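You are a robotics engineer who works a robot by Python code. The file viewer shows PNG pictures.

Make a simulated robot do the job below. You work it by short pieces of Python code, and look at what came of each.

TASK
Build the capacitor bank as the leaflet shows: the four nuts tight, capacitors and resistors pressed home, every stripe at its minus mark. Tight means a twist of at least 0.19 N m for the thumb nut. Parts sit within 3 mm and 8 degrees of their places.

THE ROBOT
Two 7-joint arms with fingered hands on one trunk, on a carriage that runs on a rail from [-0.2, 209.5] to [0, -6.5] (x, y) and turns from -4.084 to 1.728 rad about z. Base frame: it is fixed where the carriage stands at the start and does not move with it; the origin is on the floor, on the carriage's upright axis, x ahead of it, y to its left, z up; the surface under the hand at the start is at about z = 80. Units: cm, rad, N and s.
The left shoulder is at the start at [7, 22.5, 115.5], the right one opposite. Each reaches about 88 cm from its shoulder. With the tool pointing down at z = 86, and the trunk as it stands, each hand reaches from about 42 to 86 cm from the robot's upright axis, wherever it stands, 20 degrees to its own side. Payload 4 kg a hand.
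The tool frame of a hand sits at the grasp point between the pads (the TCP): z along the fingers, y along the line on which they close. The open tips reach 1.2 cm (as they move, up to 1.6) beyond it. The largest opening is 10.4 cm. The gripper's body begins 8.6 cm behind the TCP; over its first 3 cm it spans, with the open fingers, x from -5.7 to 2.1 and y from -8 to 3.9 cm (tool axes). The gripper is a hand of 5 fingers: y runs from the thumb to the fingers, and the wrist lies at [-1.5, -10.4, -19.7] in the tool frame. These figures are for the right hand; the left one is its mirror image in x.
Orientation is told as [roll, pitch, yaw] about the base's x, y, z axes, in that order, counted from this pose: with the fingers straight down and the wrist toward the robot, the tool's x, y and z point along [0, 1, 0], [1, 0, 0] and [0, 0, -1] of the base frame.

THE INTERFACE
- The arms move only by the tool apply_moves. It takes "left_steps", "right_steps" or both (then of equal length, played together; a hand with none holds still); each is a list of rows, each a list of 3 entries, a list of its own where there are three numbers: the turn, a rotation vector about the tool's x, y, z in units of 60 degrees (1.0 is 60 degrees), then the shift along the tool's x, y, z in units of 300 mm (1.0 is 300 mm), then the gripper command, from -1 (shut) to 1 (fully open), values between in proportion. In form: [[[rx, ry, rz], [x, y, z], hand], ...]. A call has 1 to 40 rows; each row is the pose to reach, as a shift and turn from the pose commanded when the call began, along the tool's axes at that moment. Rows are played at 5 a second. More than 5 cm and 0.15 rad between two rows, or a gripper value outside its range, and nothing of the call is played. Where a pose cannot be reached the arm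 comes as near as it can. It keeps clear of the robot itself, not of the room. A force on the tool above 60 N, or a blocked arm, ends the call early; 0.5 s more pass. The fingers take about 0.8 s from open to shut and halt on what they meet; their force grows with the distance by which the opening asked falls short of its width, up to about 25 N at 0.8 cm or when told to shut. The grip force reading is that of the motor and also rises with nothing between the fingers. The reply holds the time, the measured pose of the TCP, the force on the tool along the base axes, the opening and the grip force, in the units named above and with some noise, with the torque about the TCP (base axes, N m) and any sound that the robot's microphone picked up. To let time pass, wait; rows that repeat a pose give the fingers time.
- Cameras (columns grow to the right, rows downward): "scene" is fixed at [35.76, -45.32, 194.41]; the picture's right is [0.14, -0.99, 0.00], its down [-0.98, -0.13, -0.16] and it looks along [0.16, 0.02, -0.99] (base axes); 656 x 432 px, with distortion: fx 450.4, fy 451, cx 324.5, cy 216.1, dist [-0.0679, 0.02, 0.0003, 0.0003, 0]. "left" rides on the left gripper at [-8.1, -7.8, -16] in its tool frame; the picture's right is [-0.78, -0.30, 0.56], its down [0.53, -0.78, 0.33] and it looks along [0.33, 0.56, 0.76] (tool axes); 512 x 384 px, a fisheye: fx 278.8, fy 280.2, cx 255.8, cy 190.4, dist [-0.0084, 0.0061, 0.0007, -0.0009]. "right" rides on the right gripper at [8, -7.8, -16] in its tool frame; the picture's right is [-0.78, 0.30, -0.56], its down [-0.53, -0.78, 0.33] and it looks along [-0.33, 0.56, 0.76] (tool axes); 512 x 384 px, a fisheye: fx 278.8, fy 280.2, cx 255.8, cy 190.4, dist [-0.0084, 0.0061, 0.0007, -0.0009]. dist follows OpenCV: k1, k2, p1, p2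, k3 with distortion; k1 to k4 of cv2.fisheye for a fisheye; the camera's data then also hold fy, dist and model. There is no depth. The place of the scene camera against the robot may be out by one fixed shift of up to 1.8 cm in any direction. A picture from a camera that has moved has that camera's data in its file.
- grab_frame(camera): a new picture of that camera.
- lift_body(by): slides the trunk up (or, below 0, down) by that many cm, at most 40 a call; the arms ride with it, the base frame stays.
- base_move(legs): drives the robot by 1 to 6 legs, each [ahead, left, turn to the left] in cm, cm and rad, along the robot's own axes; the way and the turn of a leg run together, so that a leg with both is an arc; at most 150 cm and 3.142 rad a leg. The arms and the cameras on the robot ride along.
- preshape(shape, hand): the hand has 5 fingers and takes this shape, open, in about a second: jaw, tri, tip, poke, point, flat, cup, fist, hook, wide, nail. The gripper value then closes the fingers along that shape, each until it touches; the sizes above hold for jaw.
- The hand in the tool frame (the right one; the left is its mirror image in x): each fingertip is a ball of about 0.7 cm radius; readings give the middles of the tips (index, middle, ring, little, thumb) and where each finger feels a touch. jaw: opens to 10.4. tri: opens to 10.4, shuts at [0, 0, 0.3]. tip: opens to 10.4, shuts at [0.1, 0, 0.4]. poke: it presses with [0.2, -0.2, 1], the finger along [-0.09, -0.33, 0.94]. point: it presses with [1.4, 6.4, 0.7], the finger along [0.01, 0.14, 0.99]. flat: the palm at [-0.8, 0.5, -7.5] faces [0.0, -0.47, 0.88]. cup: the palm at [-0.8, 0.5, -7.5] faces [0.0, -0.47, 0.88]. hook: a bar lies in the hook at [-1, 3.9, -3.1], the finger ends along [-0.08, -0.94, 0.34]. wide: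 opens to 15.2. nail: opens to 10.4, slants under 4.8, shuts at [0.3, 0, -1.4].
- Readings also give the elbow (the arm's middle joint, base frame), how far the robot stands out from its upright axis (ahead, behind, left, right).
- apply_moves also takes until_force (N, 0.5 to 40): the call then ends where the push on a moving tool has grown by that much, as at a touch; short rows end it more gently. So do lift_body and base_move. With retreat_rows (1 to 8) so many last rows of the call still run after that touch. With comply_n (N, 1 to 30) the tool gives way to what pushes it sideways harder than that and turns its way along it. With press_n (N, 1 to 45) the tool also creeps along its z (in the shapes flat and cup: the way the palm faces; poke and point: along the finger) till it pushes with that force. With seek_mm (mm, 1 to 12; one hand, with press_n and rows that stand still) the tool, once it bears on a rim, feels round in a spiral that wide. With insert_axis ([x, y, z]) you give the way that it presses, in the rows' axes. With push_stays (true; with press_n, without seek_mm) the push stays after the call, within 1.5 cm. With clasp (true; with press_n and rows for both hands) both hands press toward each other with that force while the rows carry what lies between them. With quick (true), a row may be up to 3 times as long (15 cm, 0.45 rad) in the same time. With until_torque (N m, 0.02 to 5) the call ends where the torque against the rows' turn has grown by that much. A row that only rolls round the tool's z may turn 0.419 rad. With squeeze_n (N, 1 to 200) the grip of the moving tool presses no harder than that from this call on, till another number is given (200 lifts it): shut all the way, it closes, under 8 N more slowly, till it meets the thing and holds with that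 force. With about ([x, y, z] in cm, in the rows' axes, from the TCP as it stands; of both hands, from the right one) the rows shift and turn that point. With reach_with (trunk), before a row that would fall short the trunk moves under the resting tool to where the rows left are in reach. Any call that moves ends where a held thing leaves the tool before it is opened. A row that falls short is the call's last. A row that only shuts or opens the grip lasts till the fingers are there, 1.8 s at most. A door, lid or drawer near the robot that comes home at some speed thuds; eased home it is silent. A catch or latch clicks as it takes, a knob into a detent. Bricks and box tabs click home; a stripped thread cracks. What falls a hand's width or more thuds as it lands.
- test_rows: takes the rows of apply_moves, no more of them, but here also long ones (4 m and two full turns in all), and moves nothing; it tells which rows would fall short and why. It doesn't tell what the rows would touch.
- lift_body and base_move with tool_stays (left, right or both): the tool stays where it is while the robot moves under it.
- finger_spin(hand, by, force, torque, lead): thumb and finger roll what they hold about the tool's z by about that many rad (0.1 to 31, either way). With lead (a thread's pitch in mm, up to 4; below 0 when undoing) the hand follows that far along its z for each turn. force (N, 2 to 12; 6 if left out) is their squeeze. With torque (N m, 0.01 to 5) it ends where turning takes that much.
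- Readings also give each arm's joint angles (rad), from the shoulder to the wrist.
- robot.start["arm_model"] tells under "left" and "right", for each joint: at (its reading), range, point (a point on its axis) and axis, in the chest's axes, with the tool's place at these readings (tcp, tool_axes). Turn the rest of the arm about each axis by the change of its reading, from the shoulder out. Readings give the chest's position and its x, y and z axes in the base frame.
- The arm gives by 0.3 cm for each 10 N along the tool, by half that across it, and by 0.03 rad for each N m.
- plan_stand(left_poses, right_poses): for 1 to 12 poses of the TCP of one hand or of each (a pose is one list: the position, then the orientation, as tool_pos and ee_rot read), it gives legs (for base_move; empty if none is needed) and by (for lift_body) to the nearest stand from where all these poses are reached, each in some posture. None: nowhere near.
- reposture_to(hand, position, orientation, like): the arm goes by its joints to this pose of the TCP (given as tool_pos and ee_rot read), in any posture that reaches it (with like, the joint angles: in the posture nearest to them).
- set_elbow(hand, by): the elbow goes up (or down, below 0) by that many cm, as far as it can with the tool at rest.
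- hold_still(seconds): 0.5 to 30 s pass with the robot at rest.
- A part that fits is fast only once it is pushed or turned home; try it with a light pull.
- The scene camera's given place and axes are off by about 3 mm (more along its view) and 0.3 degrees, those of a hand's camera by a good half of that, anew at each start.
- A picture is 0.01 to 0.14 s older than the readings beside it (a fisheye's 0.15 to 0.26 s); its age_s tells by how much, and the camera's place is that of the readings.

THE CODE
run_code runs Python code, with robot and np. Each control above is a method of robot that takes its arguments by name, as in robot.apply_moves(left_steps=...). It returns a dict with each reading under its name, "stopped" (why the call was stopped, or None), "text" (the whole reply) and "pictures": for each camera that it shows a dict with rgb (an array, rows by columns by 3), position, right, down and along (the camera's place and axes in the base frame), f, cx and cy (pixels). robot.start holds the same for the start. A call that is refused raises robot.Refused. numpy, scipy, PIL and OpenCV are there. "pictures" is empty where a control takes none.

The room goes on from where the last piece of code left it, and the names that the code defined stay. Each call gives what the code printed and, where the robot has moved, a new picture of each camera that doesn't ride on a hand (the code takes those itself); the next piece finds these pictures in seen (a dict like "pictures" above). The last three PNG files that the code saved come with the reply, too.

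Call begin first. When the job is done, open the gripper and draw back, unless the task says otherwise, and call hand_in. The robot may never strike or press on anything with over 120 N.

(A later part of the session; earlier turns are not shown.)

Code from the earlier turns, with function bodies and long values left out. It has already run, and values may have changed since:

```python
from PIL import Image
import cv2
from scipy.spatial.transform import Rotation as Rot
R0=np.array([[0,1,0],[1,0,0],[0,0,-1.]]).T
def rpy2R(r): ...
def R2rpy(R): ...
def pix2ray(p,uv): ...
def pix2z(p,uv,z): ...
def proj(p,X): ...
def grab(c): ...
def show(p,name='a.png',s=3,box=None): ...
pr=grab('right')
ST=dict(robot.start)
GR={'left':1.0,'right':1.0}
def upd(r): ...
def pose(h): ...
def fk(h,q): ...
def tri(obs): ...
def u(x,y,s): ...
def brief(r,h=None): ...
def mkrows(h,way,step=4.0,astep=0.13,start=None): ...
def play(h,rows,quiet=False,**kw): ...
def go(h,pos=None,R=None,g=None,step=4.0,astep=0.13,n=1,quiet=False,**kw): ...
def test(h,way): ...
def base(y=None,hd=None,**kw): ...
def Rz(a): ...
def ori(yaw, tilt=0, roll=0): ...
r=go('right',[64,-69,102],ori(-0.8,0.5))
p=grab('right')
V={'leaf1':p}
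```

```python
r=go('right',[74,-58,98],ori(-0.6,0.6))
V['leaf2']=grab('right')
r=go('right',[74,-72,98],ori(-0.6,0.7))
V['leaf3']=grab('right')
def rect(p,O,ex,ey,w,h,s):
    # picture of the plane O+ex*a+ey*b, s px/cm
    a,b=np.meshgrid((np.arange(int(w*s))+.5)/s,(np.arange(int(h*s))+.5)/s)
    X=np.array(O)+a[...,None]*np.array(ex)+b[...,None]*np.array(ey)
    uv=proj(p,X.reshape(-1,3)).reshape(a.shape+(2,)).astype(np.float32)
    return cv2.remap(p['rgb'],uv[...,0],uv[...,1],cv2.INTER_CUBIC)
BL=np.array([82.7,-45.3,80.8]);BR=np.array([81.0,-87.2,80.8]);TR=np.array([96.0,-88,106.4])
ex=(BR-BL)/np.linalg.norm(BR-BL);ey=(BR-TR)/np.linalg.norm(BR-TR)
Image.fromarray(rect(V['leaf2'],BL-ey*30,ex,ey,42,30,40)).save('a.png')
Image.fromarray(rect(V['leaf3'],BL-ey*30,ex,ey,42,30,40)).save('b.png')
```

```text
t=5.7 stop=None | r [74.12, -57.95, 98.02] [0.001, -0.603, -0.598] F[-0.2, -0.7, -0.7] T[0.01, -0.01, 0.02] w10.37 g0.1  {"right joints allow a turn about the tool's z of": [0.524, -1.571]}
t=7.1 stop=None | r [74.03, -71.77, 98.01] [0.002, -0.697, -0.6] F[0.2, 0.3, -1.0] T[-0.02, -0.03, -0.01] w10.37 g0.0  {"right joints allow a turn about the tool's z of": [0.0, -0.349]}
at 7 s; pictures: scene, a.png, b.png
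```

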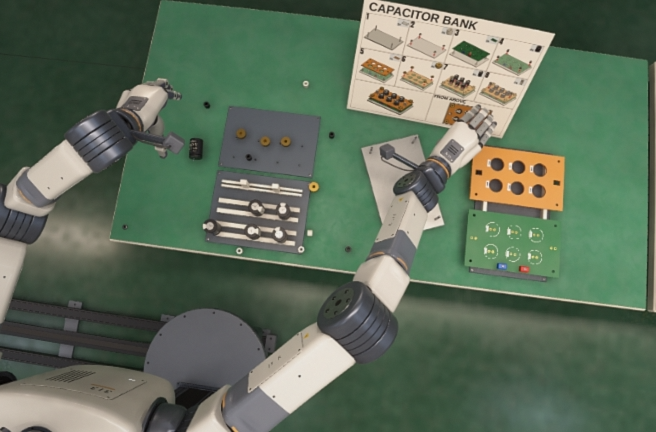

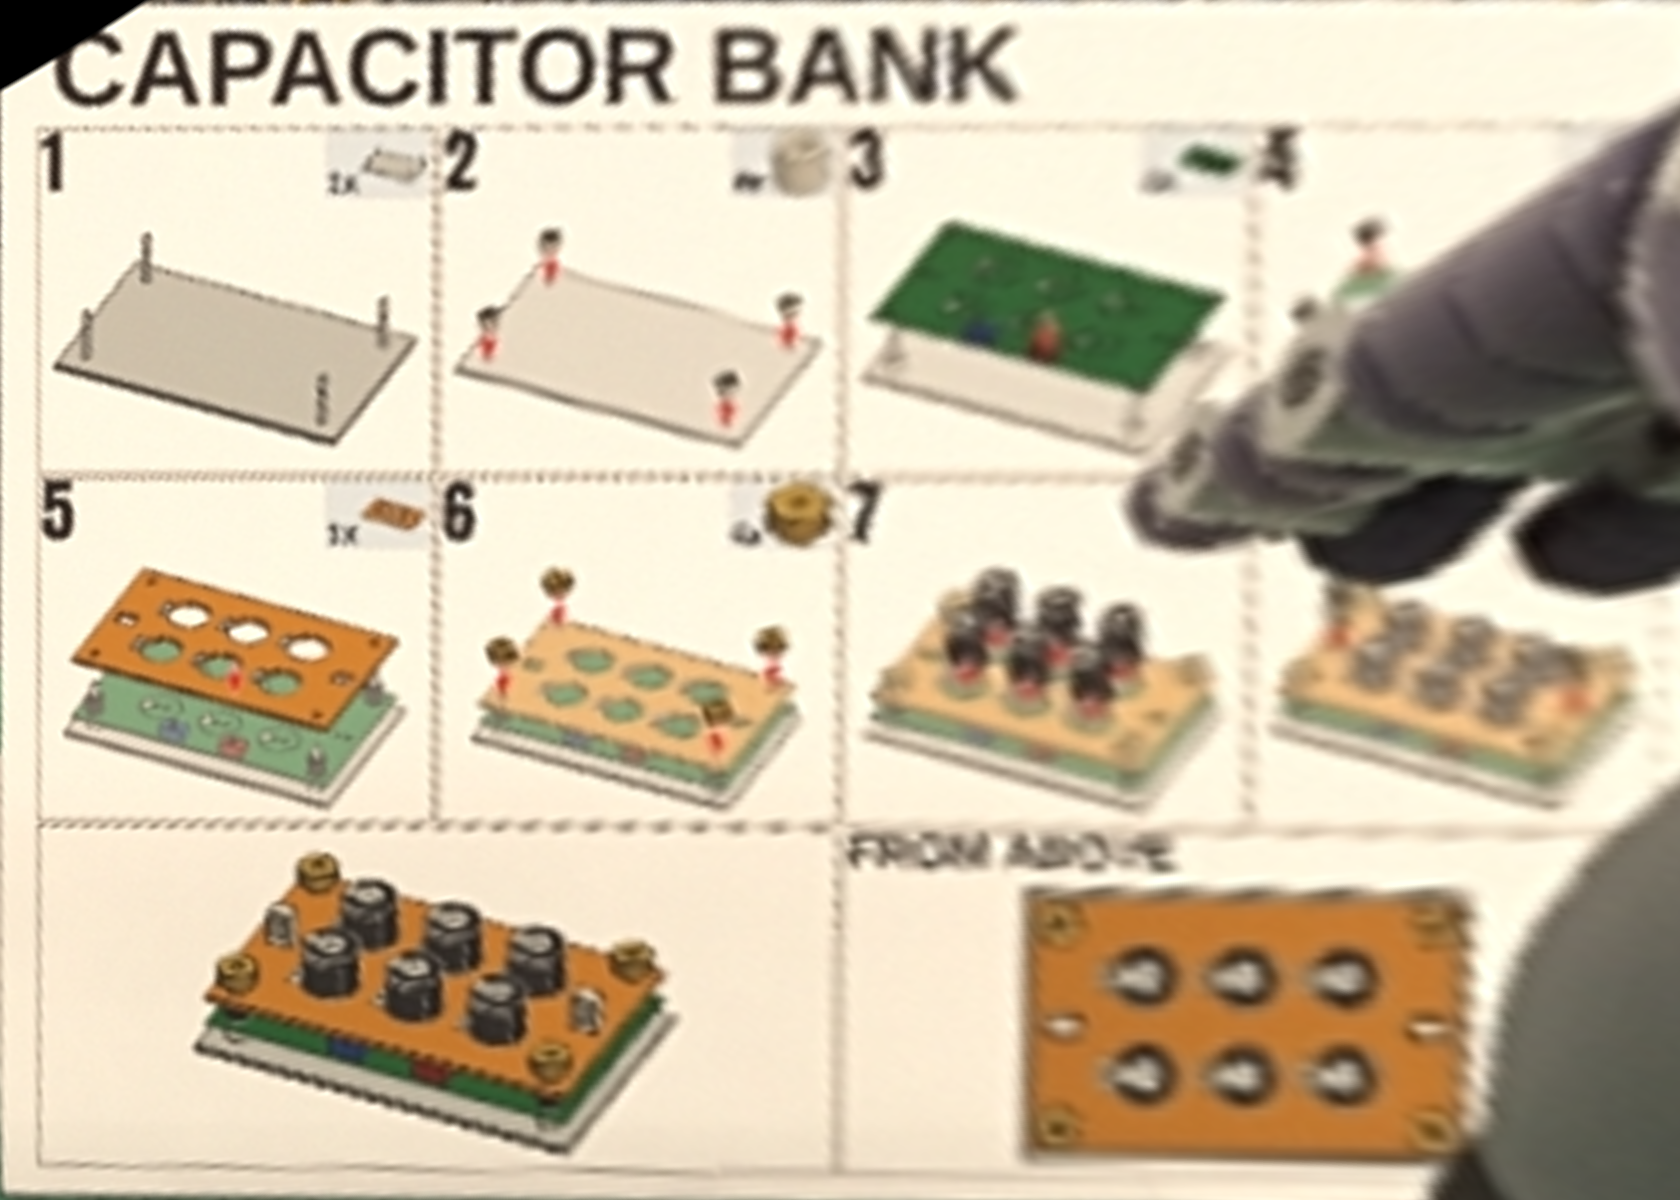

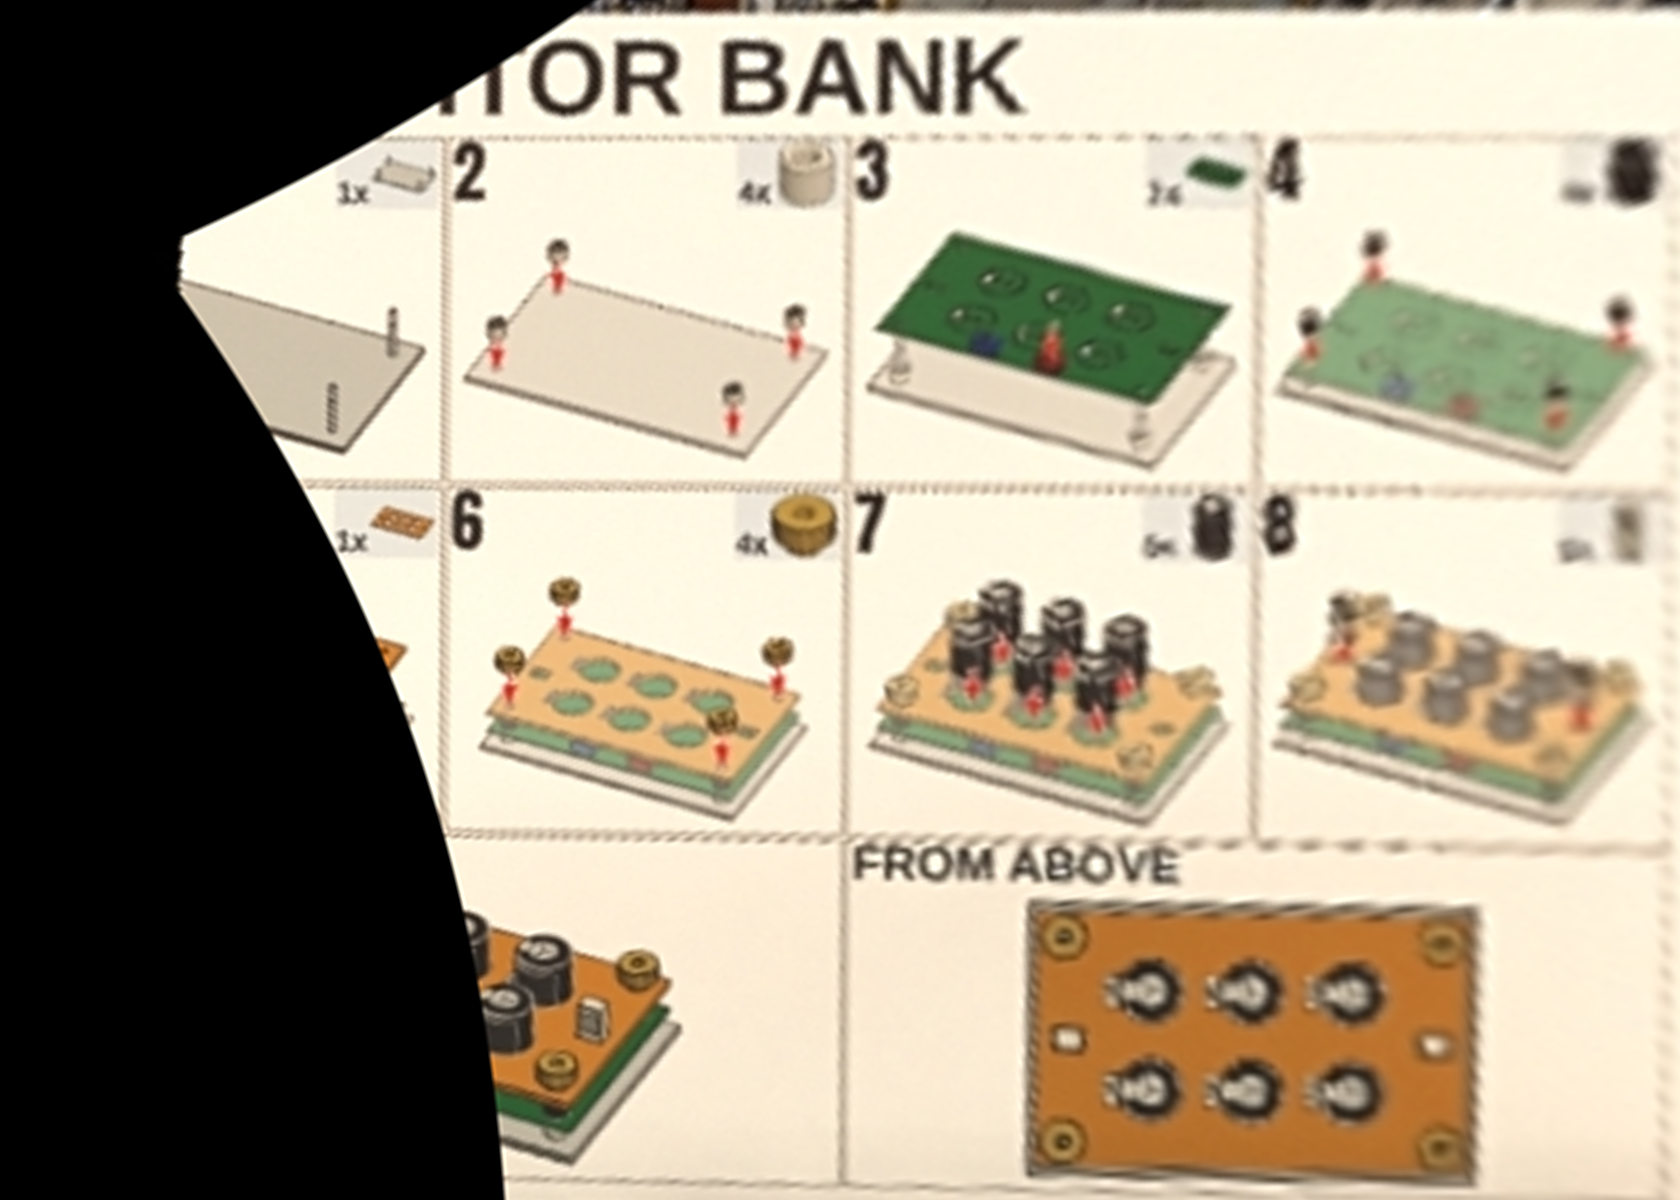

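```python
r=go('right',[56,-72,102],ori(-0.9,0.1))
V['b1']=grab('right')
r=base(hd=0.45,tool_stays='right')
print(ST['right_joint angles'],ST['right_elbow'],ST['left_tool_pos'])
V['b2']=grab('right')
show(V['b2'],'a.png',3)
```

```text
t=8.8 stop=None | r [55.72, -72.01, 101.99] [-0.001, -0.096, -0.902] F[-0.1, -1.1, -0.4] T[0.01, -0.02, -0.01] w10.37 g0.1  {"right joints allow a turn about the tool's z of": [1.571, -1.571]}
t=12.9 stop=None | l [58.64, 15.29, 112.72] [-0.001, 0.001, 0.448] F[-0.2, 0.9, 0.2] T[0.01, -0.03, -0.04] w10.34 g0.1 | r [55.65, -72.31, 101.97] [-0.004, -0.105, -0.906] F[1.0, -0.4, -0.3] T[-0.02, 0.04, -0.01] w10.37 g0.0  
[-0.07, -6.44, 0.444] [0.01, -6.43, 115.56]
[0.293, 2.309, -1.227, 1.522, 1.702, -0.422, 1.072] [22.62, -49.65, 136.37] [58.64, 15.29, 112.72]
at 13 s; pictures: scene, a.png
```

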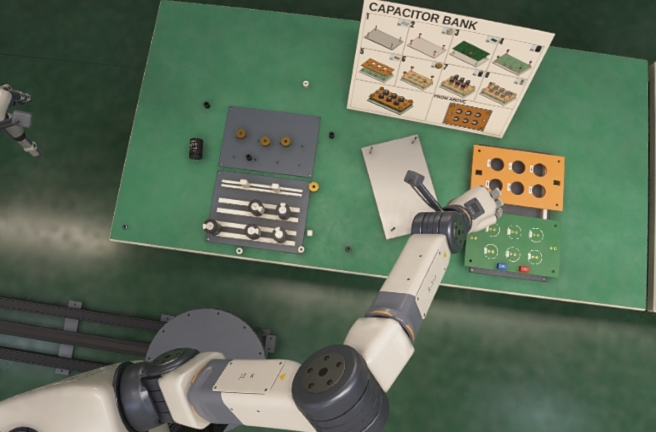

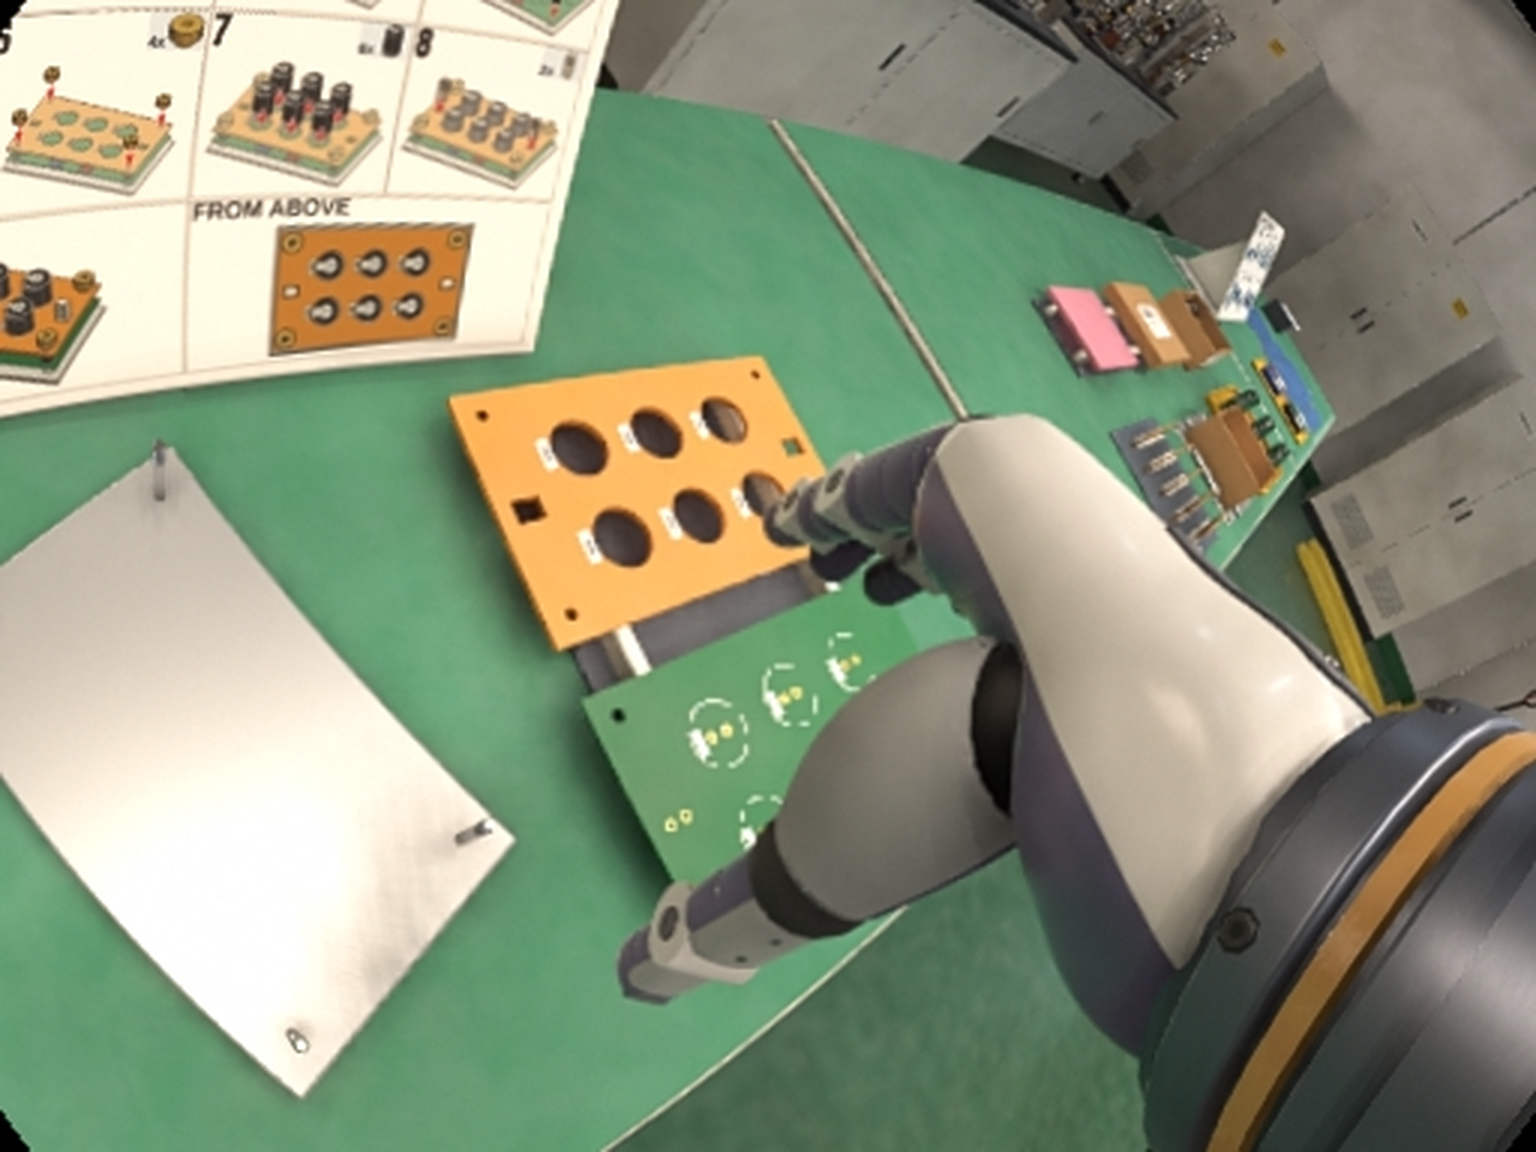

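```python
def fkw(h,r=None):
    r=r or ST
    p,R,_,_=fk(h,r[h+'_joint angles']);C=np.array(r['chest axes']).T
    return np.array(r['chest position'])+C@p,C@R
for i in range(6):
    r=upd(robot.hold_still(seconds=0.5));p,R=fkw('right')
    print(r['right_tool_pos'],r['right_ee_rot'],p.round(2),R2rpy(R).round(3),r['chest position'],r['right_contact_force'])
print(r['text'])
for i in range(4):
    p=grab('right');print(p['position'],p['along'])
```

```text
[55.64, -72.31, 101.98] [-0.004, -0.105, -0.906] [ 55.58 -72.42 102.02] [-0.003 -0.103 -0.906] [-0.01, -6.43, 115.56] [0.2, -0.8, 0.5]
[55.63, -72.32, 101.99] [-0.004, -0.105, -0.906] [ 55.58 -72.42 102.02] [-0.003 -0.103 -0.906] [-0.01, -6.44, 115.56] [-0.5, -0.1, 0.0]
[55.63, -72.32, 101.98] [-0.004, -0.105, -0.906] [ 55.59 -72.38 101.91] [-0.003 -0.101 -0.906] [-0.01, -6.44, 115.56] [-0.3, -0.8, -0.3]
[55.63, -72.32, 101.98] [-0.004, -0.105, -0.906] [ 55.58 -72.38 101.91] [-0.003 -0.101 -0.906] [-0.02, -6.44, 115.56] [-0.3, -0.7, -0.2]
[55.63, -72.32, 101.98] [-0.004, -0.105, -0.906] [ 55.58 -72.38 101.91] [-0.003 -0.101 -0.906] [-0.02, -6.44, 115.56] [-1.2, -0.5, -0.2]
[55.63, -72.32, 101.98] [-0.004, -0.105, -0.906] [ 55.58 -72.38 101.91] [-0.003 -0.101 -0.906] [-0.02, -6.44, 115.56] [0.3, 0.3, -0.5]
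time: 15.9
left_tool_pos: [58.62, 15.27, 112.74]
left_ee_rot: [-0.001, 0.001, 0.448]
left_contact_force: [0.6, -0.3, 0.2]
left_mean force: [0.11, 0.06, 0.21]
left_torque: [0.0, 0.02, 0.01]
left_gripper_width: 10.34
left_finger_force: 0.0
left_shape: jaw
left_fingertips: [[-0.54, 5.8, 0.27], [1.12, 5.91, 0.39], [2.8, 6.01, -0.1], [4.3, 5.78, -1.87], [0.07, -5.9, 0.21]]
left_joint angles: [1.489, -0.045, -0.881, 1.302, 0.625, -1.88, 0.916]
left_elbow: [28.43, 28.83, 114.21]
right_tool_pos: [55.63, -72.32, 101.98]
right_ee_rot: [-0.004, -0.105, -0.906]
right_contact_force: [0.3, 0.3, -0.5]
right_mean force: [0.05, 0.25, -0.15]
right_torque: [-0.04, -0.01, 0.0]
right_gripper_width: 10.37
right_finger_force: 0.0
right_shape: jaw
right_fingertips: [[0.61, 5.82, 0.26], [-1.07, 5.91, 0.46], [-2.71, 5.94, -0.03], [-4.26, 5.69, -1.9], [-0.11, -5.89, 0.21]]
right_joint angles: [0.293, 2.309, -1.227, 1.522, 1.703, -0.422, 1.072]
right_elbow: [22.62, -49.65, 136.37]
trunk travel left (down, up): [-65.0, 29.0]
robot x, y, heading: [-0.07, -6.44, 0.444]
stands out: [114.4, 22.8, 219.9, 91.1]
chest position: [-0.02, -6.44, 115.56]
chest axes: [[0.9011, 0.4336, 0.0], [-0.4336, 0.9011, 0.0], [0.0, 0.0, 1.0]]
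[ 56.03 -60.03 117.11] [ 0.1244 -0.7046 -0.6986]
[ 56.03 -60.03 117.11] [ 0.1244 -0.7046 -0.6986]
[ 56.03 -60.03 117.11] [ 0.1244 -0.7046 -0.6986]
[ 56.03 -60.03 117.11] [ 0.1244 -0.7046 -0.6986]
at 16 s; pictures: scene
```

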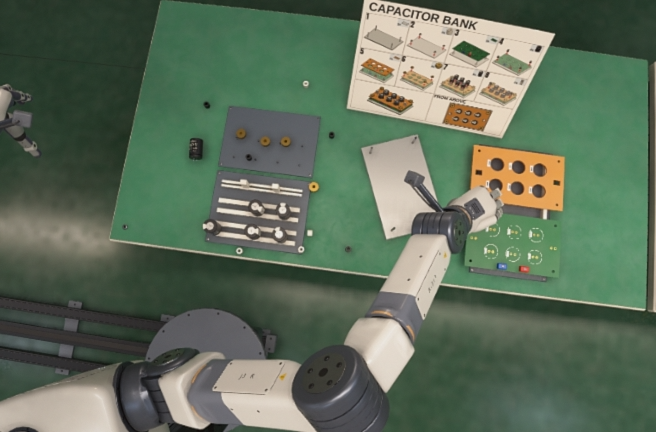

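```python
def snap(name,h='right',wait=0.5):
    if wait: upd(robot.hold_still(seconds=wait))
    p=dict(grab(h));p['tp'],p['tR']=pose(h);p['hand']=h;p['tips']=np.array(ST[h+'_fingertips']);V[name]=p;return p
def lift(by,**kw):
    r=upd(robot.lift_body(by=by,**kw));brief(r);print(r['chest position']);return r
snap('b2')
lift(-8,tool_stays='right')
for nm,ps,R in [('c1',[60,-68,95],ori(-0.6,0.0)),('c2',[62,-66,95],ori(0.1,0.0)),('c3',[56,-62,95],ori(-1.4,0.0)),('c4',[52,-66,93],ori(-1.7,0.6))]:
    t=test('right',[(ps,R)])['text'];print(t.split('\n')[0])
    if t.startswith('every'):
        go('right',ps,R);snap(nm);print(ST['right_joint angles'],ST['right_elbow'])
def mont(names,fn,s=2,cols=2):
    ims=[Image.fromarray(V[n]['rgb']).resize((int(512*s),int(384*s)),Image.LANCZOS) for n in names]
    w,h=ims[0].size;M=Image.new('RGB',(w*min(cols,len(ims)),h*((len(ims)+cols-1)//cols)))
    for i,m in enumerate(ims): M.paste(m,(w*(i%cols),h*(i//cols)))
    M.save(fn)
mont([n for n in ['c1','c2','c3','c4'] if n in V],'a.png')
```

```text
t=18.2 stop=None | l [58.66, 15.3, 104.75] [-0.001, 0.001, 0.448] F[0.0, -0.1, 0.5] T[0.01, -0.01, 0.03] w10.34 g0.0 | r [55.59, -72.35, 101.96] [-0.004, -0.105, -0.906] F[0.1, 0.4, 0.2] T[-0.02, 0.01, 0.0] w10.37 g0.0  
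[0.03, -6.35, 107.4]
every row is in reach
t=19.9 stop=None | r [60.15, -68.2, 95.04] [0.004, 0.004, -0.598] F[0.0, -0.3, -0.8] T[-0.03, 0.0, 0.0] w10.37 g0.0  {"right joints allow a turn about the tool's z of": [2.094, -1.222]}
[0.511, 2.166, -1.077, 1.379, 1.901, -0.663, 0.485] [21.72, -53.17, 123.46]
every row is in reach
t=22.0 stop=None | r [61.78, -65.78, 94.89] [-0.003, 0.0, 0.102] F[0.5, -0.1, -1.0] T[0.0, -0.01, 0.0] w10.37 g0.0  {"right joints allow a turn about the tool's z of": [2.793, -0.698]}
[0.948, 1.974, -1.121, 1.152, 2.14, -0.965, -0.52] [21.94, -56.03, 115.08]
every row is in reach
t=25.3 stop=None | r [55.95, -62.03, 94.91] [0.006, 0.0, -1.405] F[0.1, -0.2, -0.2] T[-0.03, -0.04, 0.01] w10.37 g0.0  {"right joints allow a turn about the tool's z of": [1.92, -2.793]}
[0.127, 2.361, -0.89, 1.686, 1.663, -0.942, 1.721] [25.56, -46.99, 130.83]
every row is in reach
t=27.6 stop=None | r [52.14, -66.17, 93.1] [-0.005, -0.606, -1.696] F[1.0, 0.0, -0.3] T[0.03, 0.0, 0.02] w10.37 g0.1  {"right joints allow a turn about the tool's z of": [1.047, -6.283]}
[-0.199, 2.279, -0.77, 1.819, 1.166, -1.403, 2.484] [32.43, -45.27, 127.88]
at 28 s; pictures: scene
```

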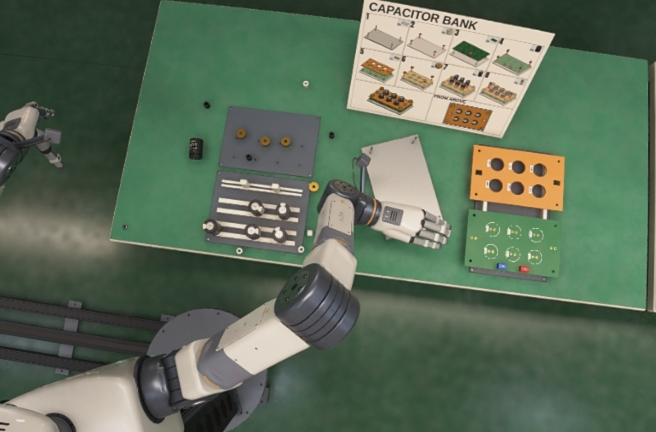

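View /workdir/runs/start0/a.png

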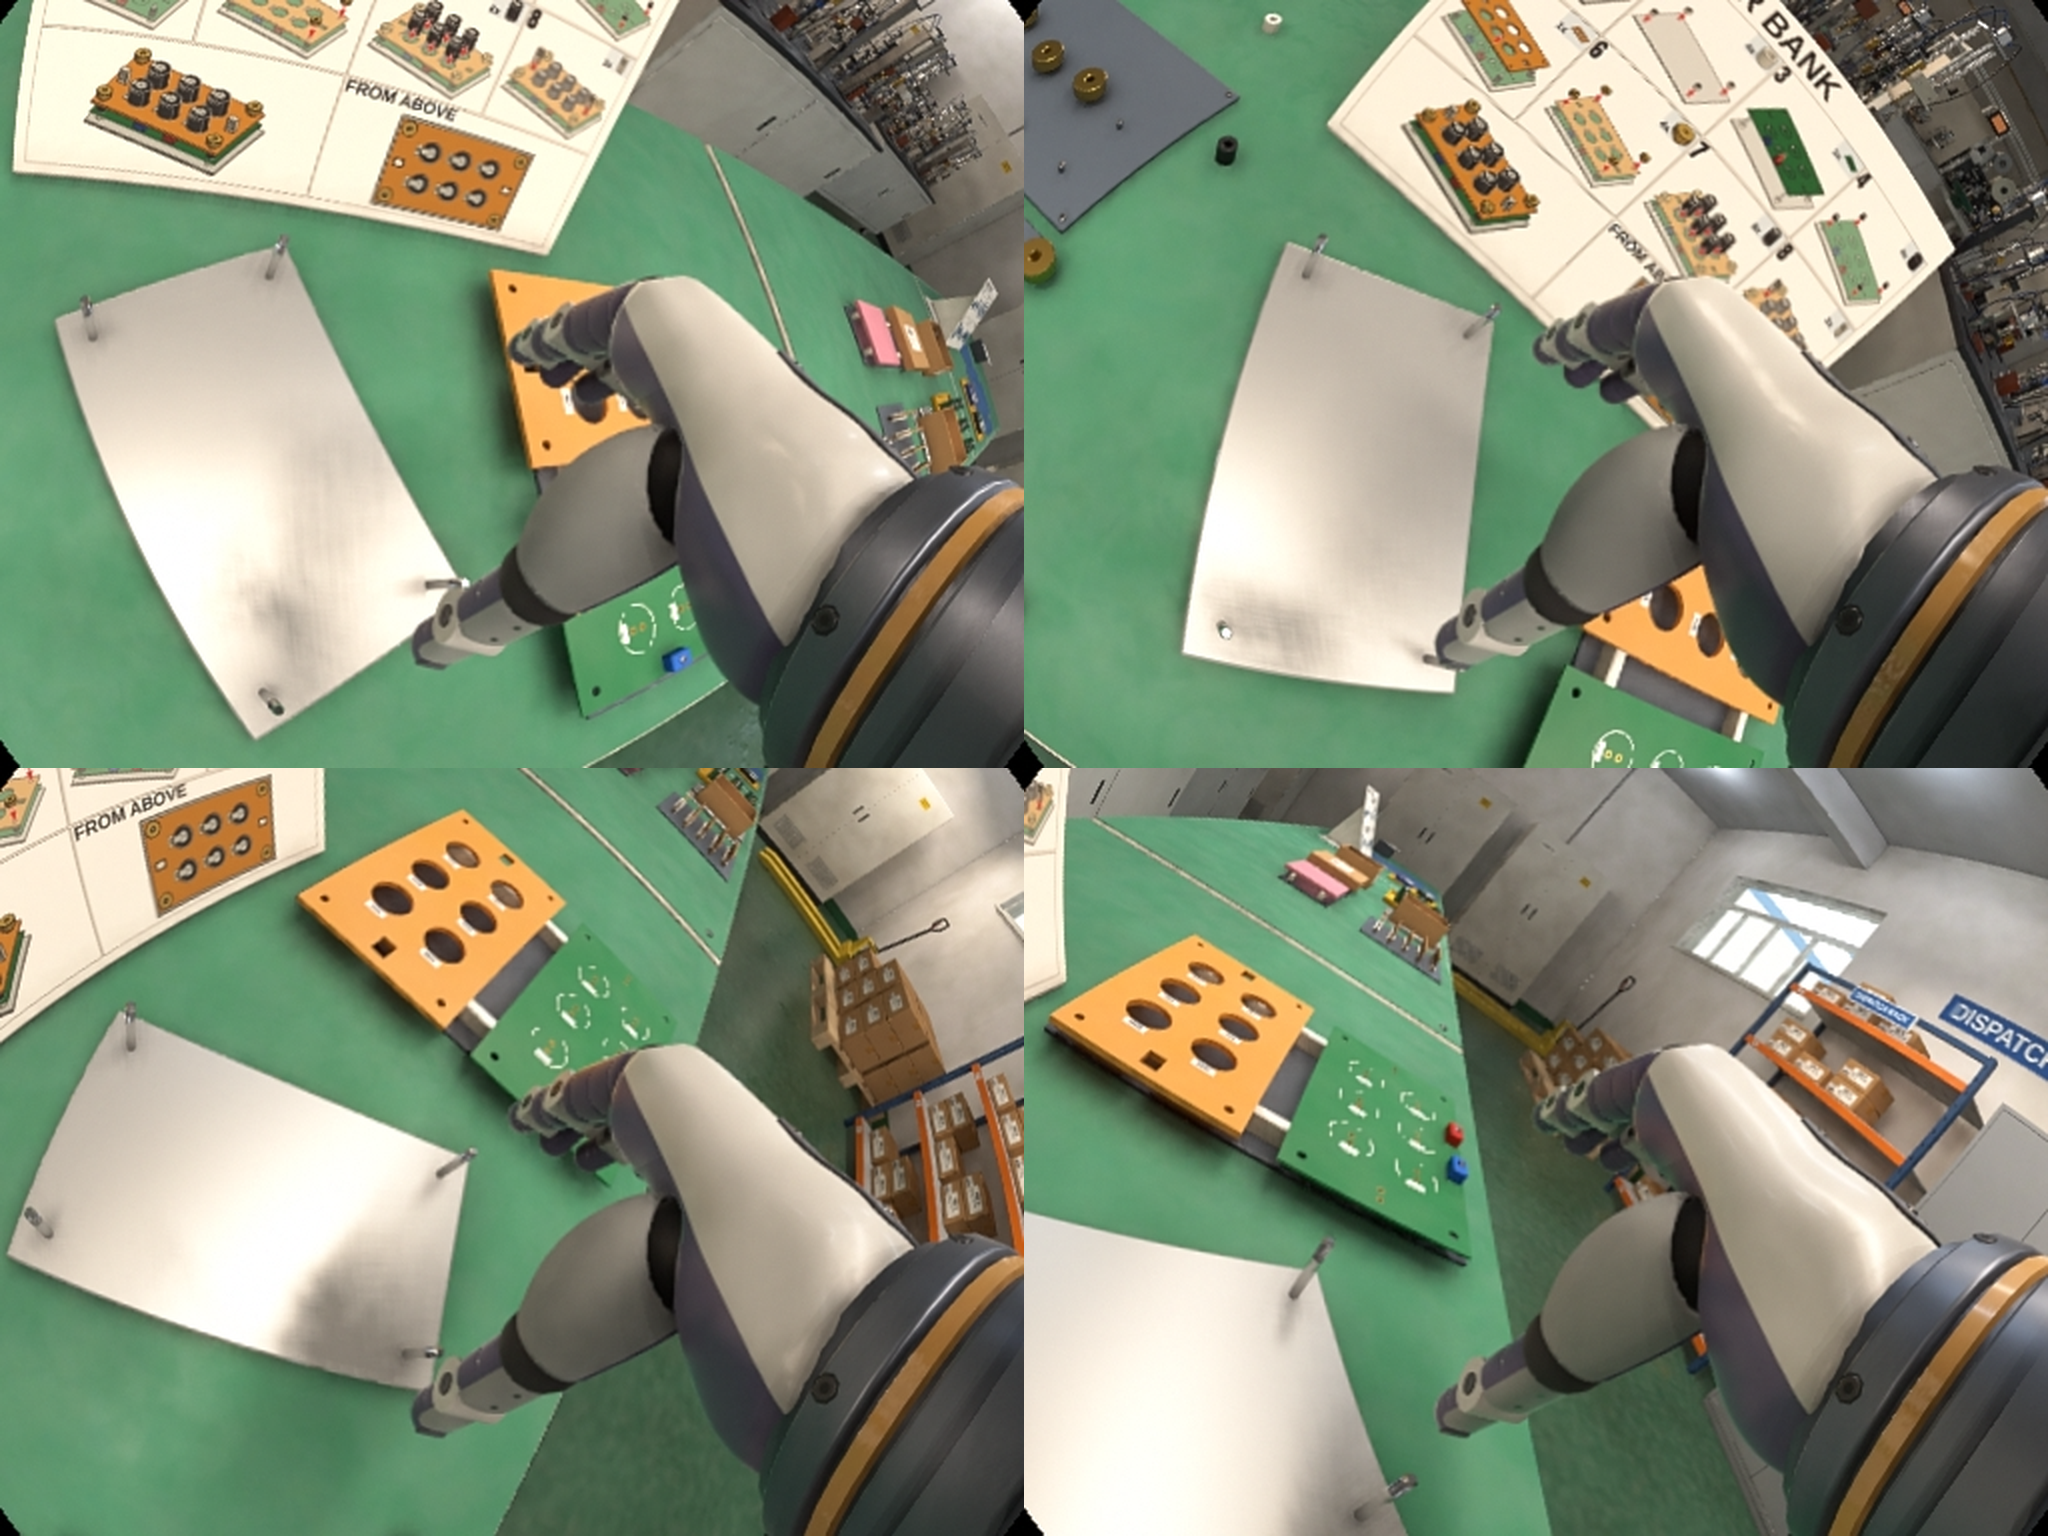

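```python
from scipy.optimize import least_squares
def blob(p,uv,r=5,dark=True):
    g=p['rgb'].astype(float).sum(2);x,y=uv
    for it in range(3):
        x0,y0=int(round(x)),int(round(y));w=g[y0-r:y0+r+1,x0-r:x0+r+1]
        yy,xx=np.mgrid[y0-r:y0+r+1,x0-r:x0+r+1]
        rr=np.hypot(xx-x,yy-y);bg=np.median(w[(rr>r-1.2)&(rr<r+.5)])
        d=(bg-w) if dark else (w-bg);d=d*(rr<r);d=np.clip(d-0.3*d.max(),0,None)
        x,y=(d*xx).sum()/d.sum(),(d*yy).sum()/d.sum()
    return (x,y)
off={'c1':(0,0,2),'c2':(1024,0,2),'c3':(0,768,2),'c4':(1024,768,2),'b2':(0,0,3),'leaf1':(0,0,3)}
raw={'oFL':{'c1':(512,289),'c3':(324,898),'c4':(1079,1017),'b2':(482,414)},
'oNL':{'c1':(546,444),'c3':(441,1002),'c4':(1229,1109),'b2':(571,614)},
'oFR':{'c3':(462,819),'c4':(1197,943),'b2':(755,374)},
'oNR':{'c3':(549,903),'c4':(1300,1005),'c2':(1770,706)},
'gFL':{'c2':(1576,692),'c3':(492,1056),'c4':(1301,1155),'b2':(618,715)},
'gNL':{'c1':(596,691),'c4':(1456,1234)},
'pTL':{'c1':(55,322),'c2':(1286,242),'c3':(7,1253)},
'pBL':{'c1':(256,740),'c2':(1182,654),'b2':(302,1098)},
'pBR':{'c2':(1454,693),'b2':(516,840)},
'sTR':{'c1':(284,240),'c2':(1495,307),'c3':(129,1006),'b2':(159,444)},
'sTL':{'c1':(86,301),'c2':(1322,238),'c3':(31,1214)},
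'sBL':{'c1':(276,707),'c2':(1227,633),'c3':(436,1352),'b2':(299,1043),'c4':(1408,1480)},
'sBR':{'c1':(464,583),'c3':(472,1154),'c4':(1328,1243),'b2':(485,826)},
'bTR':{'c1':(271,275),'c2':(1467,334),'c3':(131,1046),'b2':(160,495)},
'bTL':{'c1':(91,336),'c2':(1309,274),'c3':(48,1234)},
'bBR':{'c1':(428,584),'c3':(441,1174),'c4':(1296,1295),'b2':(461,838)},
'bBL':{'c1':(264,693),'c3':(406,1354),'c4':(1360,1516),'b2':(293,1035)},
}
OBS={}
for k,d in raw.items():
    OBS[k]={}
    for n,(x,y) in d.items():
        uv=u(x-off[n][0],y-off[n][1],off[n][2])
        if k[0] in 'og': uv=blob(V[n],uv,4)
        OBS[k][n]=uv
    X,e=tri([(V[n],uv) for n,uv in OBS[k].items()]);print(k,X.round(2),e)
p=V['c1'];print(p['tR'].T@(p['position']-p['tp']),p['tR'].T@p['right'],p['tR'].T@p['down'],p['tR'].T@p['along'])
p=V['c3'];print(p['tR'].T@(p['position']-p['tp']),p['tR'].T@p['right'],p['tR'].T@p['down'],p['tR'].T@p['along'])
```

```text
oFL [ 75.4  -80.83  82.74] [0.12, 0.08, 0.13, 0.07]
oNL [ 63.87 -80.87  82.75] [0.11, 0.1, 0.1, 0.11]
oFR [  75.36 -101.43   83.05] [0.2, 0.11, 0.09]
oNR [  64.08 -100.8    83.31] [0.05, 0.33, 0.38]
gFL [ 58.46 -80.96  82.4 ] [0.17, 0.14, 0.1, 0.08]
gNL [ 47.18 -80.51  82.93] [0.01, 0.01]
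pTL [ 72.56 -50.59  80.67] [0.04, 0.24, 0.22]
pBL [ 49.27 -59.92  78.97] [0.02, 0.2, 0.18]
pBR [ 55.22 -74.9   79.01] [0.18, 0.18]
sTR [ 76.21 -63.94  84.4 ] [0.05, 0.41, 0.09, 0.37]
sTL [ 71.45 -53.07  85.16] [0.13, 0.23, 0.11]
sBL [ 52.16 -60.89  84.86] [0.19, 0.19, 0.14, 0.19, 0.15]
sBR [ 56.39 -71.71  84.87] [0.11, 0.11, 0.1, 0.14]
bTR [ 76.08 -63.98  80.41] [0.13, 0.33, 0.02, 0.35]
bTL [ 71.45 -53.07  81.17] [0.07, 0.05, 0.06]
bBR [ 56.38 -71.77  80.71] [0.29, 0.08, 0.18, 0.23]
bBL [ 52.04 -61.01  80.47] [0.19, 0.1, 0.11, 0.17]
[  7.99545936  -7.62507227 -15.95292771] [-0.77777599  0.29404282 -0.55560473] [-0.53245336 -0.77793386  0.3336294 ] [-0.33412112  0.55532111  0.7615605 ]
[  8.00653502  -7.65174158 -15.97605232] [-0.77698882  0.29457592 -0.55623347] [-0.53391994 -0.77656419  0.33439975] [-0.33344388  0.55688099  0.76070309]
at 28 s; pictures: none, as the robot has not moved
```

```python
def corr(p,c):
    # c: rotvec (camera axes), shift (camera axes)
    C=np.stack([p['right'],p['down'],p['along']],1)
    U,_,Vt=np.linalg.svd(C);C=U@Vt
    C2=C@Rot.from_rotvec(c[:3]).as_matrix()
    q=dict(p);q['right'],q['down'],q['along']=C2.T;q['position']=p['position']+C@c[3:6]
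    return q
def ba(OBS,keys=None,pervar=None):
    keys=keys or list(OBS)
    X0=np.array([tri([(V[n],uv) for n,uv in OBS[k].items()])[0] for k in keys])
    def res(x):
        c=x[:6];X=x[6:].reshape(-1,3);o=[]
        for k,Xi in zip(keys,X):
            w=1/0.3 if k[0] in 'og' else 1/0.8
            for n,uv in OBS[k].items(): o+=list((proj(corr(V[n],c),Xi)-uv)*w)
        return np.r_[o,c[:3]/0.005,c[3:]/0.3]
    s=least_squares(res,np.r_[np.zeros(6),X0.ravel()],loss='soft_l1')
    c=s.x[:6];X=s.x[6:].reshape(-1,3)
    cov=np.linalg.inv(s.jac.T@s.jac);print('c',c.round(4),np.sqrt(np.diag(cov))[:6].round(4))
    for k,Xi in zip(keys,X): print(k,Xi.round(2),{n:(proj(corr(V[n],c),Xi)-uv).round(1).tolist() for n,uv in OBS[k].items()})
    return c,dict(zip(keys,X))
c,X=ba(OBS)
```

```text
c [ 0.0054  0.0005  0.0081  0.2214  0.4529 -0.2886] [0.0031 0.0029 0.002  0.1005 0.1342 0.0839]
oFL [ 75.49 -81.27  82.48] {'c1': [-0.2, 0.1], 'c3': [-0.0, 0.1], 'c4': [0.1, -0.0], 'b2': [0.2, -0.2]}
oNL [ 63.68 -81.16  82.53] {'c1': [0.1, -0.1], 'c3': [-0.0, 0.4], 'c4': [0.1, 0.1], 'b2': [0.0, -0.4]}
oFR [  75.31 -101.98   83.06] {'c3': [0.1, -0.2], 'c4': [0.1, 1.0], 'b2': [-0.2, -0.4]}
oNR [  63.85 -101.62   83.12] {'c3': [-0.5, -0.2], 'c4': [0.1, -1.0], 'c2': [-0.9, 1.4]}
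gFL [ 58.2  -81.23  82.18] {'c2': [0.4, -0.4], 'c3': [0.1, 0.3], 'c4': [0.1, 0.5], 'b2': [0.1, -0.2]}
gNL [ 46.65 -80.89  82.5 ] {'c1': [0.0, -0.3], 'c4': [0.2, 0.2]}
pTL [ 72.62 -50.53  80.45] {'c1': [-0.1, -0.6], 'c2': [0.4, 0.4], 'c3': [0.1, 0.6]}
pBL [ 49.16 -59.88  79.64] {'c1': [0.2, -0.2], 'c2': [0.1, 0.3], 'b2': [-0.8, 0.2]}
pBR [ 54.95 -74.43  80.21] {'c2': [0.1, 0.7], 'b2': [-0.8, -0.2]}
sTR [ 76.23 -64.04  84.31] {'c1': [-0.2, -0.1], 'c2': [1.0, 1.0], 'c3': [-0.0, -0.0], 'b2': [-1.9, 0.2]}
sTL [ 71.5  -53.02  84.91] {'c1': [-0.8, 0.5], 'c2': [0.1, 0.1], 'c3': [-0.0, -0.7]}
sBL [ 51.76 -60.9   84.36] {'c1': [1.1, 0.7], 'c2': [-0.9, -0.6], 'c3': [0.8, -0.4], 'b2': [-0.5, 0.2], 'c4': [-1.2, -0.0]}
sBR [ 56.07 -71.86  84.55] {'c1': [-0.2, 0.3], 'c3': [0.4, -0.6], 'c4': [0.1, 0.4], 'b2': [-0.2, -0.5]}
bTR [ 76.09 -64.05  80.33] {'c1': [-0.5, 0.6], 'c2': [0.3, 0.8], 'c3': [0.1, -0.5], 'b2': [-1.8, -0.5]}
bTL [ 71.5  -52.99  80.86] {'c1': [0.3, 0.3], 'c2': [-1.6, -0.4], 'c3': [-0.0, -0.6]}
bBR [ 56.08 -71.89  80.33] {'c1': [1.3, 0.9], 'c3': [0.0, 0.1], 'c4': [-1.1, -0.4], 'b2': [-1.2, 0.4]}
bBL [ 51.68 -60.91  80.  ] {'c1': [0.3, 0.7], 'c3': [0.3, 0.1], 'c4': [-0.9, -0.3], 'b2': [-1.0, 0.3]}
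at 28 s; pictures: none, as the robot has not moved
```

```python
O=BL-ey*30;SC=20
def leafrect(p):
    im=rect(p,O,ex,ey,42,30,SC);g=cv2.cvtColor(im,cv2.COLOR_RGB2GRAY).astype(np.float32)
    return g
def norm(g,s1=1.5,s2=8):
    a=cv2.GaussianBlur(g,(0,0),s1)-cv2.GaussianBlur(g,(0,0),s2);return a
ref=leafrect(V['leaf2']);refn=norm(ref)
cs=cv2.goodFeaturesToTrack(cv2.GaussianBlur(ref,(0,0),3),90,0.03,30,blockSize=15).reshape(-1,2)
def handmask(uv):
    x,y=uv
    poly=np.array([(245,170),(310,130),(350,130),(470,230),(512,230),(512,384),(370,384),(330,300),(215,345),(198,320),(260,250),(290,215)],np.float32)
    return cv2.pointPolygonTest(poly,(float(x),float(y)),True)>-14
def r2pix(p,xy): return proj(p,O+ex*(xy[0]+.5)/SC+ey*(xy[1]+.5)/SC)
def okpix(uv): return 14<uv[0]<498 and 14<uv[1]<370 and not handmask(uv)
LOBS={}
def addleaf(names):
  for n in names:
    gn=norm(leafrect(V[n]));cnt=0
    for i,cxy in enumerate(cs):
        x,y=int(cxy[0]),int(cxy[1]);h=22;sr=22
        if not okpix(r2pix(V['leaf2'],(x,y))) or min(x,y)<h+sr or x>840-h-sr-1 or y>600-h-sr-1: continue
        if not okpix(r2pix(V[n],(x,y))): continue
        m=cv2.matchTemplate(gn[y-h-sr:y+h+sr+1,x-h-sr:x+h+sr+1],refn[y-h:y+h+1,x-h:x+h+1],cv2.TM_CCOEFF_NORMED)
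        _,mx,_,(a,b)=cv2.minMaxLoc(m)
        if mx<0.8 or a in(0,2*sr) or b in (0,2*sr): continue
        da=0.5*(m[b,a-1]-m[b,a+1])/(m[b,a-1]-2*mx+m[b,a+1]);db=0.5*(m[b-1,a]-m[b+1,a])/(m[b-1,a]-2*mx+m[b+1,a])
        LOBS.setdefault(i,{})[n]=r2pix(V[n],(x+a-sr+da,y+b-sr+db));cnt+=1
    print(n,cnt)
V['start']=pr
names=['leaf1','leaf2','leaf3','b1','b2','c1','c2','c3','start']
addleaf(names)
from scipy.sparse import lil_matrix
def ba2(names,per=None,intr=False,verbose=True):
    ks=[k for k in LOBS if sum(n in names for n in LOBS[k])>=2]
    ok=[k for k in OBS if k[0] in 'og' and sum(n in names for n in OBS[k])>=2]
    X0=np.array([tri([(V[n],uv) for n,uv in OBS[k].items()])[0] for k in ok])
    ab0=np.array([(cs[k]+.5)/SC for k in ks]);nz=np.cross(ex,ey)
    idx={n:([i for i,k in enumerate(ks) if n in LOBS[k]],[i for i,k in enumerate(ok) if n in OBS[k]]) for n in names}
    tg={n:np.array([LOBS[ks[i]][n] for i in idx[n][0]]+[OBS[ok[i]][n] for i in idx[n][1]]) for n in names}
    nv=len(names)
    def unpack(x):
        return x[:6],x[6:10],x[10:13],x[13:13+6*nv].reshape(-1,6),x[13+6*nv:13+6*nv+2*len(ks)].reshape(-1,2),x[13+6*nv+2*len(ks):].reshape(-1,3)
    def res(x,split=False):
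        c,I,pl_,pv,ab,X=unpack(x)
        P=O+ab[:,:1]*ex+ab[:,1:]*ey+(pl_[0]+pl_[1]*ab[:,:1]+pl_[2]*ab[:,1:])*nz;o=[]
        for j,n in enumerate(names):
            q=corr(V[n],c+pv[j]);q['f']=q['f']*(1+I[0]);q['fy']=q['fy']*(1+I[0]);q['cx']+=I[1];q['cy']+=I[2];q['dist']=q['dist']+np.array([I[3],0,0,0])
            o.append((proj(q,np.r_[P[idx[n][0]],X[idx[n][1]]])-tg[n]))
        if split: return o
        sp=per or (1e-5,1e-4);si=np.array([.01,2,2,.01])*(1 if intr else 1e-3)
        return np.r_[np.concatenate(o).ravel()/0.25,c[:3]/0.005,c[3:]/0.3,I/si,(pv[:,:3]/sp[0]).ravel(),(pv[:,3:]/sp[1]).ravel()]
    s=least_squares(res,np.r_[np.zeros(13+6*nv),ab0.ravel(),X0.ravel()],loss='soft_l1',x_scale='jac',max_nfev=25)
    c,I,pl_,pv,ab,X=unpack(s.x)
    sd=np.sqrt(np.diag(np.linalg.pinv(s.jac.T@s.jac)))
    print('cost',round(s.cost,1),'c',c.round(4),'sd',sd[:6].round(4),'I',I.round(4))
    for n,o,v in zip(names,res(s.x,True),pv): print(' ',n,len(o),np.sqrt((o**2).mean()).round(2),o.mean(0).round(2),v.round(4) if per else '')
    print({k:x.round(2).tolist() for k,x in zip(ok,X)})
    return c,I,pv
names2=names+['c4']
ba2(names2);ba2(names2,intr=True);ba2(names2,per=(0.003,0.1));
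```

```text
leaf1 33
leaf2 53
leaf3 33
b1 11
b2 12
c1 18
c2 34
c3 4
start 47
cost 634.7 c [-2.500e-03  2.000e-04  5.700e-03  1.775e-01  2.176e-01 -7.200e-03] sd [0.0006 0.0004 0.0006 0.027  0.0402 0.0313] I [-0. -0.  0.  0.]
  leaf1 33 0.42 [0.41 0.36] 
  leaf2 51 0.58 [-0.1   0.65] 
  leaf3 33 0.51 [-0.05 -0.67] 
  b1 11 3.66 [ 1.81 -4.84] 
  b2 16 0.26 [-0.33 -0.11] 
  c1 21 0.32 [-0.32  0.2 ] 
  c2 36 0.44 [ 0.21 -0.11] 
  c3 9 0.41 [ 0.2  -0.36] 
  start 47 0.21 [-0.14 -0.08] 
  c4 6 0.51 [-0.04  0.01] 
{'oFL': [75.18, -81.07, 82.59], 'oNL': [63.58, -81.01, 82.6], 'oFR': [75.0, -101.72, 82.92], 'oNR': [63.65, -100.58, 83.35], 'gFL': [58.15, -81.09, 82.27], 'gNL': [46.66, -80.88, 82.48]}
cost 620.5 c [-0.013  -0.0028  0.0061  0.1309  0.4154  0.0913] sd [0.0023 0.0034 0.0008 0.0405 0.0637 0.0639] I [-1.1000e-03 -9.2480e-01  3.1862e+00  2.2000e-03]
  leaf1 33 0.46 [0.35 0.45] 
  leaf2 51 0.45 [-0.08  0.48] 
  leaf3 33 0.47 [-0.05 -0.6 ] 
  b1 11 3.62 [ 1.78 -4.79] 
  b2 16 0.26 [-0.32 -0.07] 
  c1 21 0.25 [-0.26  0.13] 
  c2 36 0.52 [ 0.22 -0.14] 
  c3 9 0.56 [ 0.28 -0.53] 
  start 47 0.25 [-0.17 -0.02] 
  c4 6 0.51 [0.   0.08] 
{'oFL': [75.03, -81.0, 82.59], 'oNL': [63.48, -81.03, 82.45], 'oFR': [74.85, -101.63, 82.88], 'oNR': [63.55, -100.45, 83.28], 'gFL': [58.07, -81.16, 82.09], 'gNL': [46.49, -81.03, 82.2]}
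cost 51.1 c [ 0.001  -0.0004  0.002   0.0731  0.0252 -0.0991] sd [0.0024 0.0026 0.0029 0.1245 0.1435 0.146 ] I [-0.  0.  0. -0.]
  leaf1 33 0.05 [0. 0.] [ 0.0016 -0.      0.0008  0.0525  0.0626 -0.0665]
  leaf2 51 0.05 [-0.  0.] [-0.0033 -0.0003  0.0019 -0.0388 -0.0215  0.0996]
  leaf3 33 0.05 [-0. -0.] [ 0.0042 -0.0023  0.0009 -0.0202 -0.0785  0.0672]
  b1 11 0.05 [ 0.01 -0.01] [ 0.0194  0.0051  0.001   0.0435 -0.1136  0.0188]
  b2 16 0.06 [-0.01 -0.  ] [ 0.0018 -0.0022 -0.0007 -0.0108 -0.014  -0.025 ]
  c1 21 0.05 [-0. -0.] [ 0.0012 -0.0005 -0.0026  0.0448  0.0574 -0.1096]
  c2 36 0.29 [-0.04  0.03] [ 0.0005  0.0016  0.0006  0.0905 -0.039   0.0247]
  c3 9 0.16 [-0.01 -0.  ] [ 1.400e-03 -2.000e-04  1.000e-04  3.370e-02  1.358e-01 -2.170e-01]
  start 47 0.07 [-0. -0.] [-0.0009  0.0009  0.0009  0.0651  0.0241  0.0741]
  c4 6 0.51 [ 0.   -0.23] [-4.000e-04  3.000e-04  2.000e-04  1.470e-02  2.730e-02 -2.962e-01]
{'oFL': [75.57, -80.89, 82.72], 'oNL': [63.92, -80.9, 82.75], 'oFR': [75.43, -101.25, 83.29], 'oNR': [64.11, -100.83, 83.43], 'gFL': [58.51, -80.98, 82.44], 'gNL': [46.91, -80.91, 82.6]}
at 28 s; pictures: none, as the robot has not moved
```

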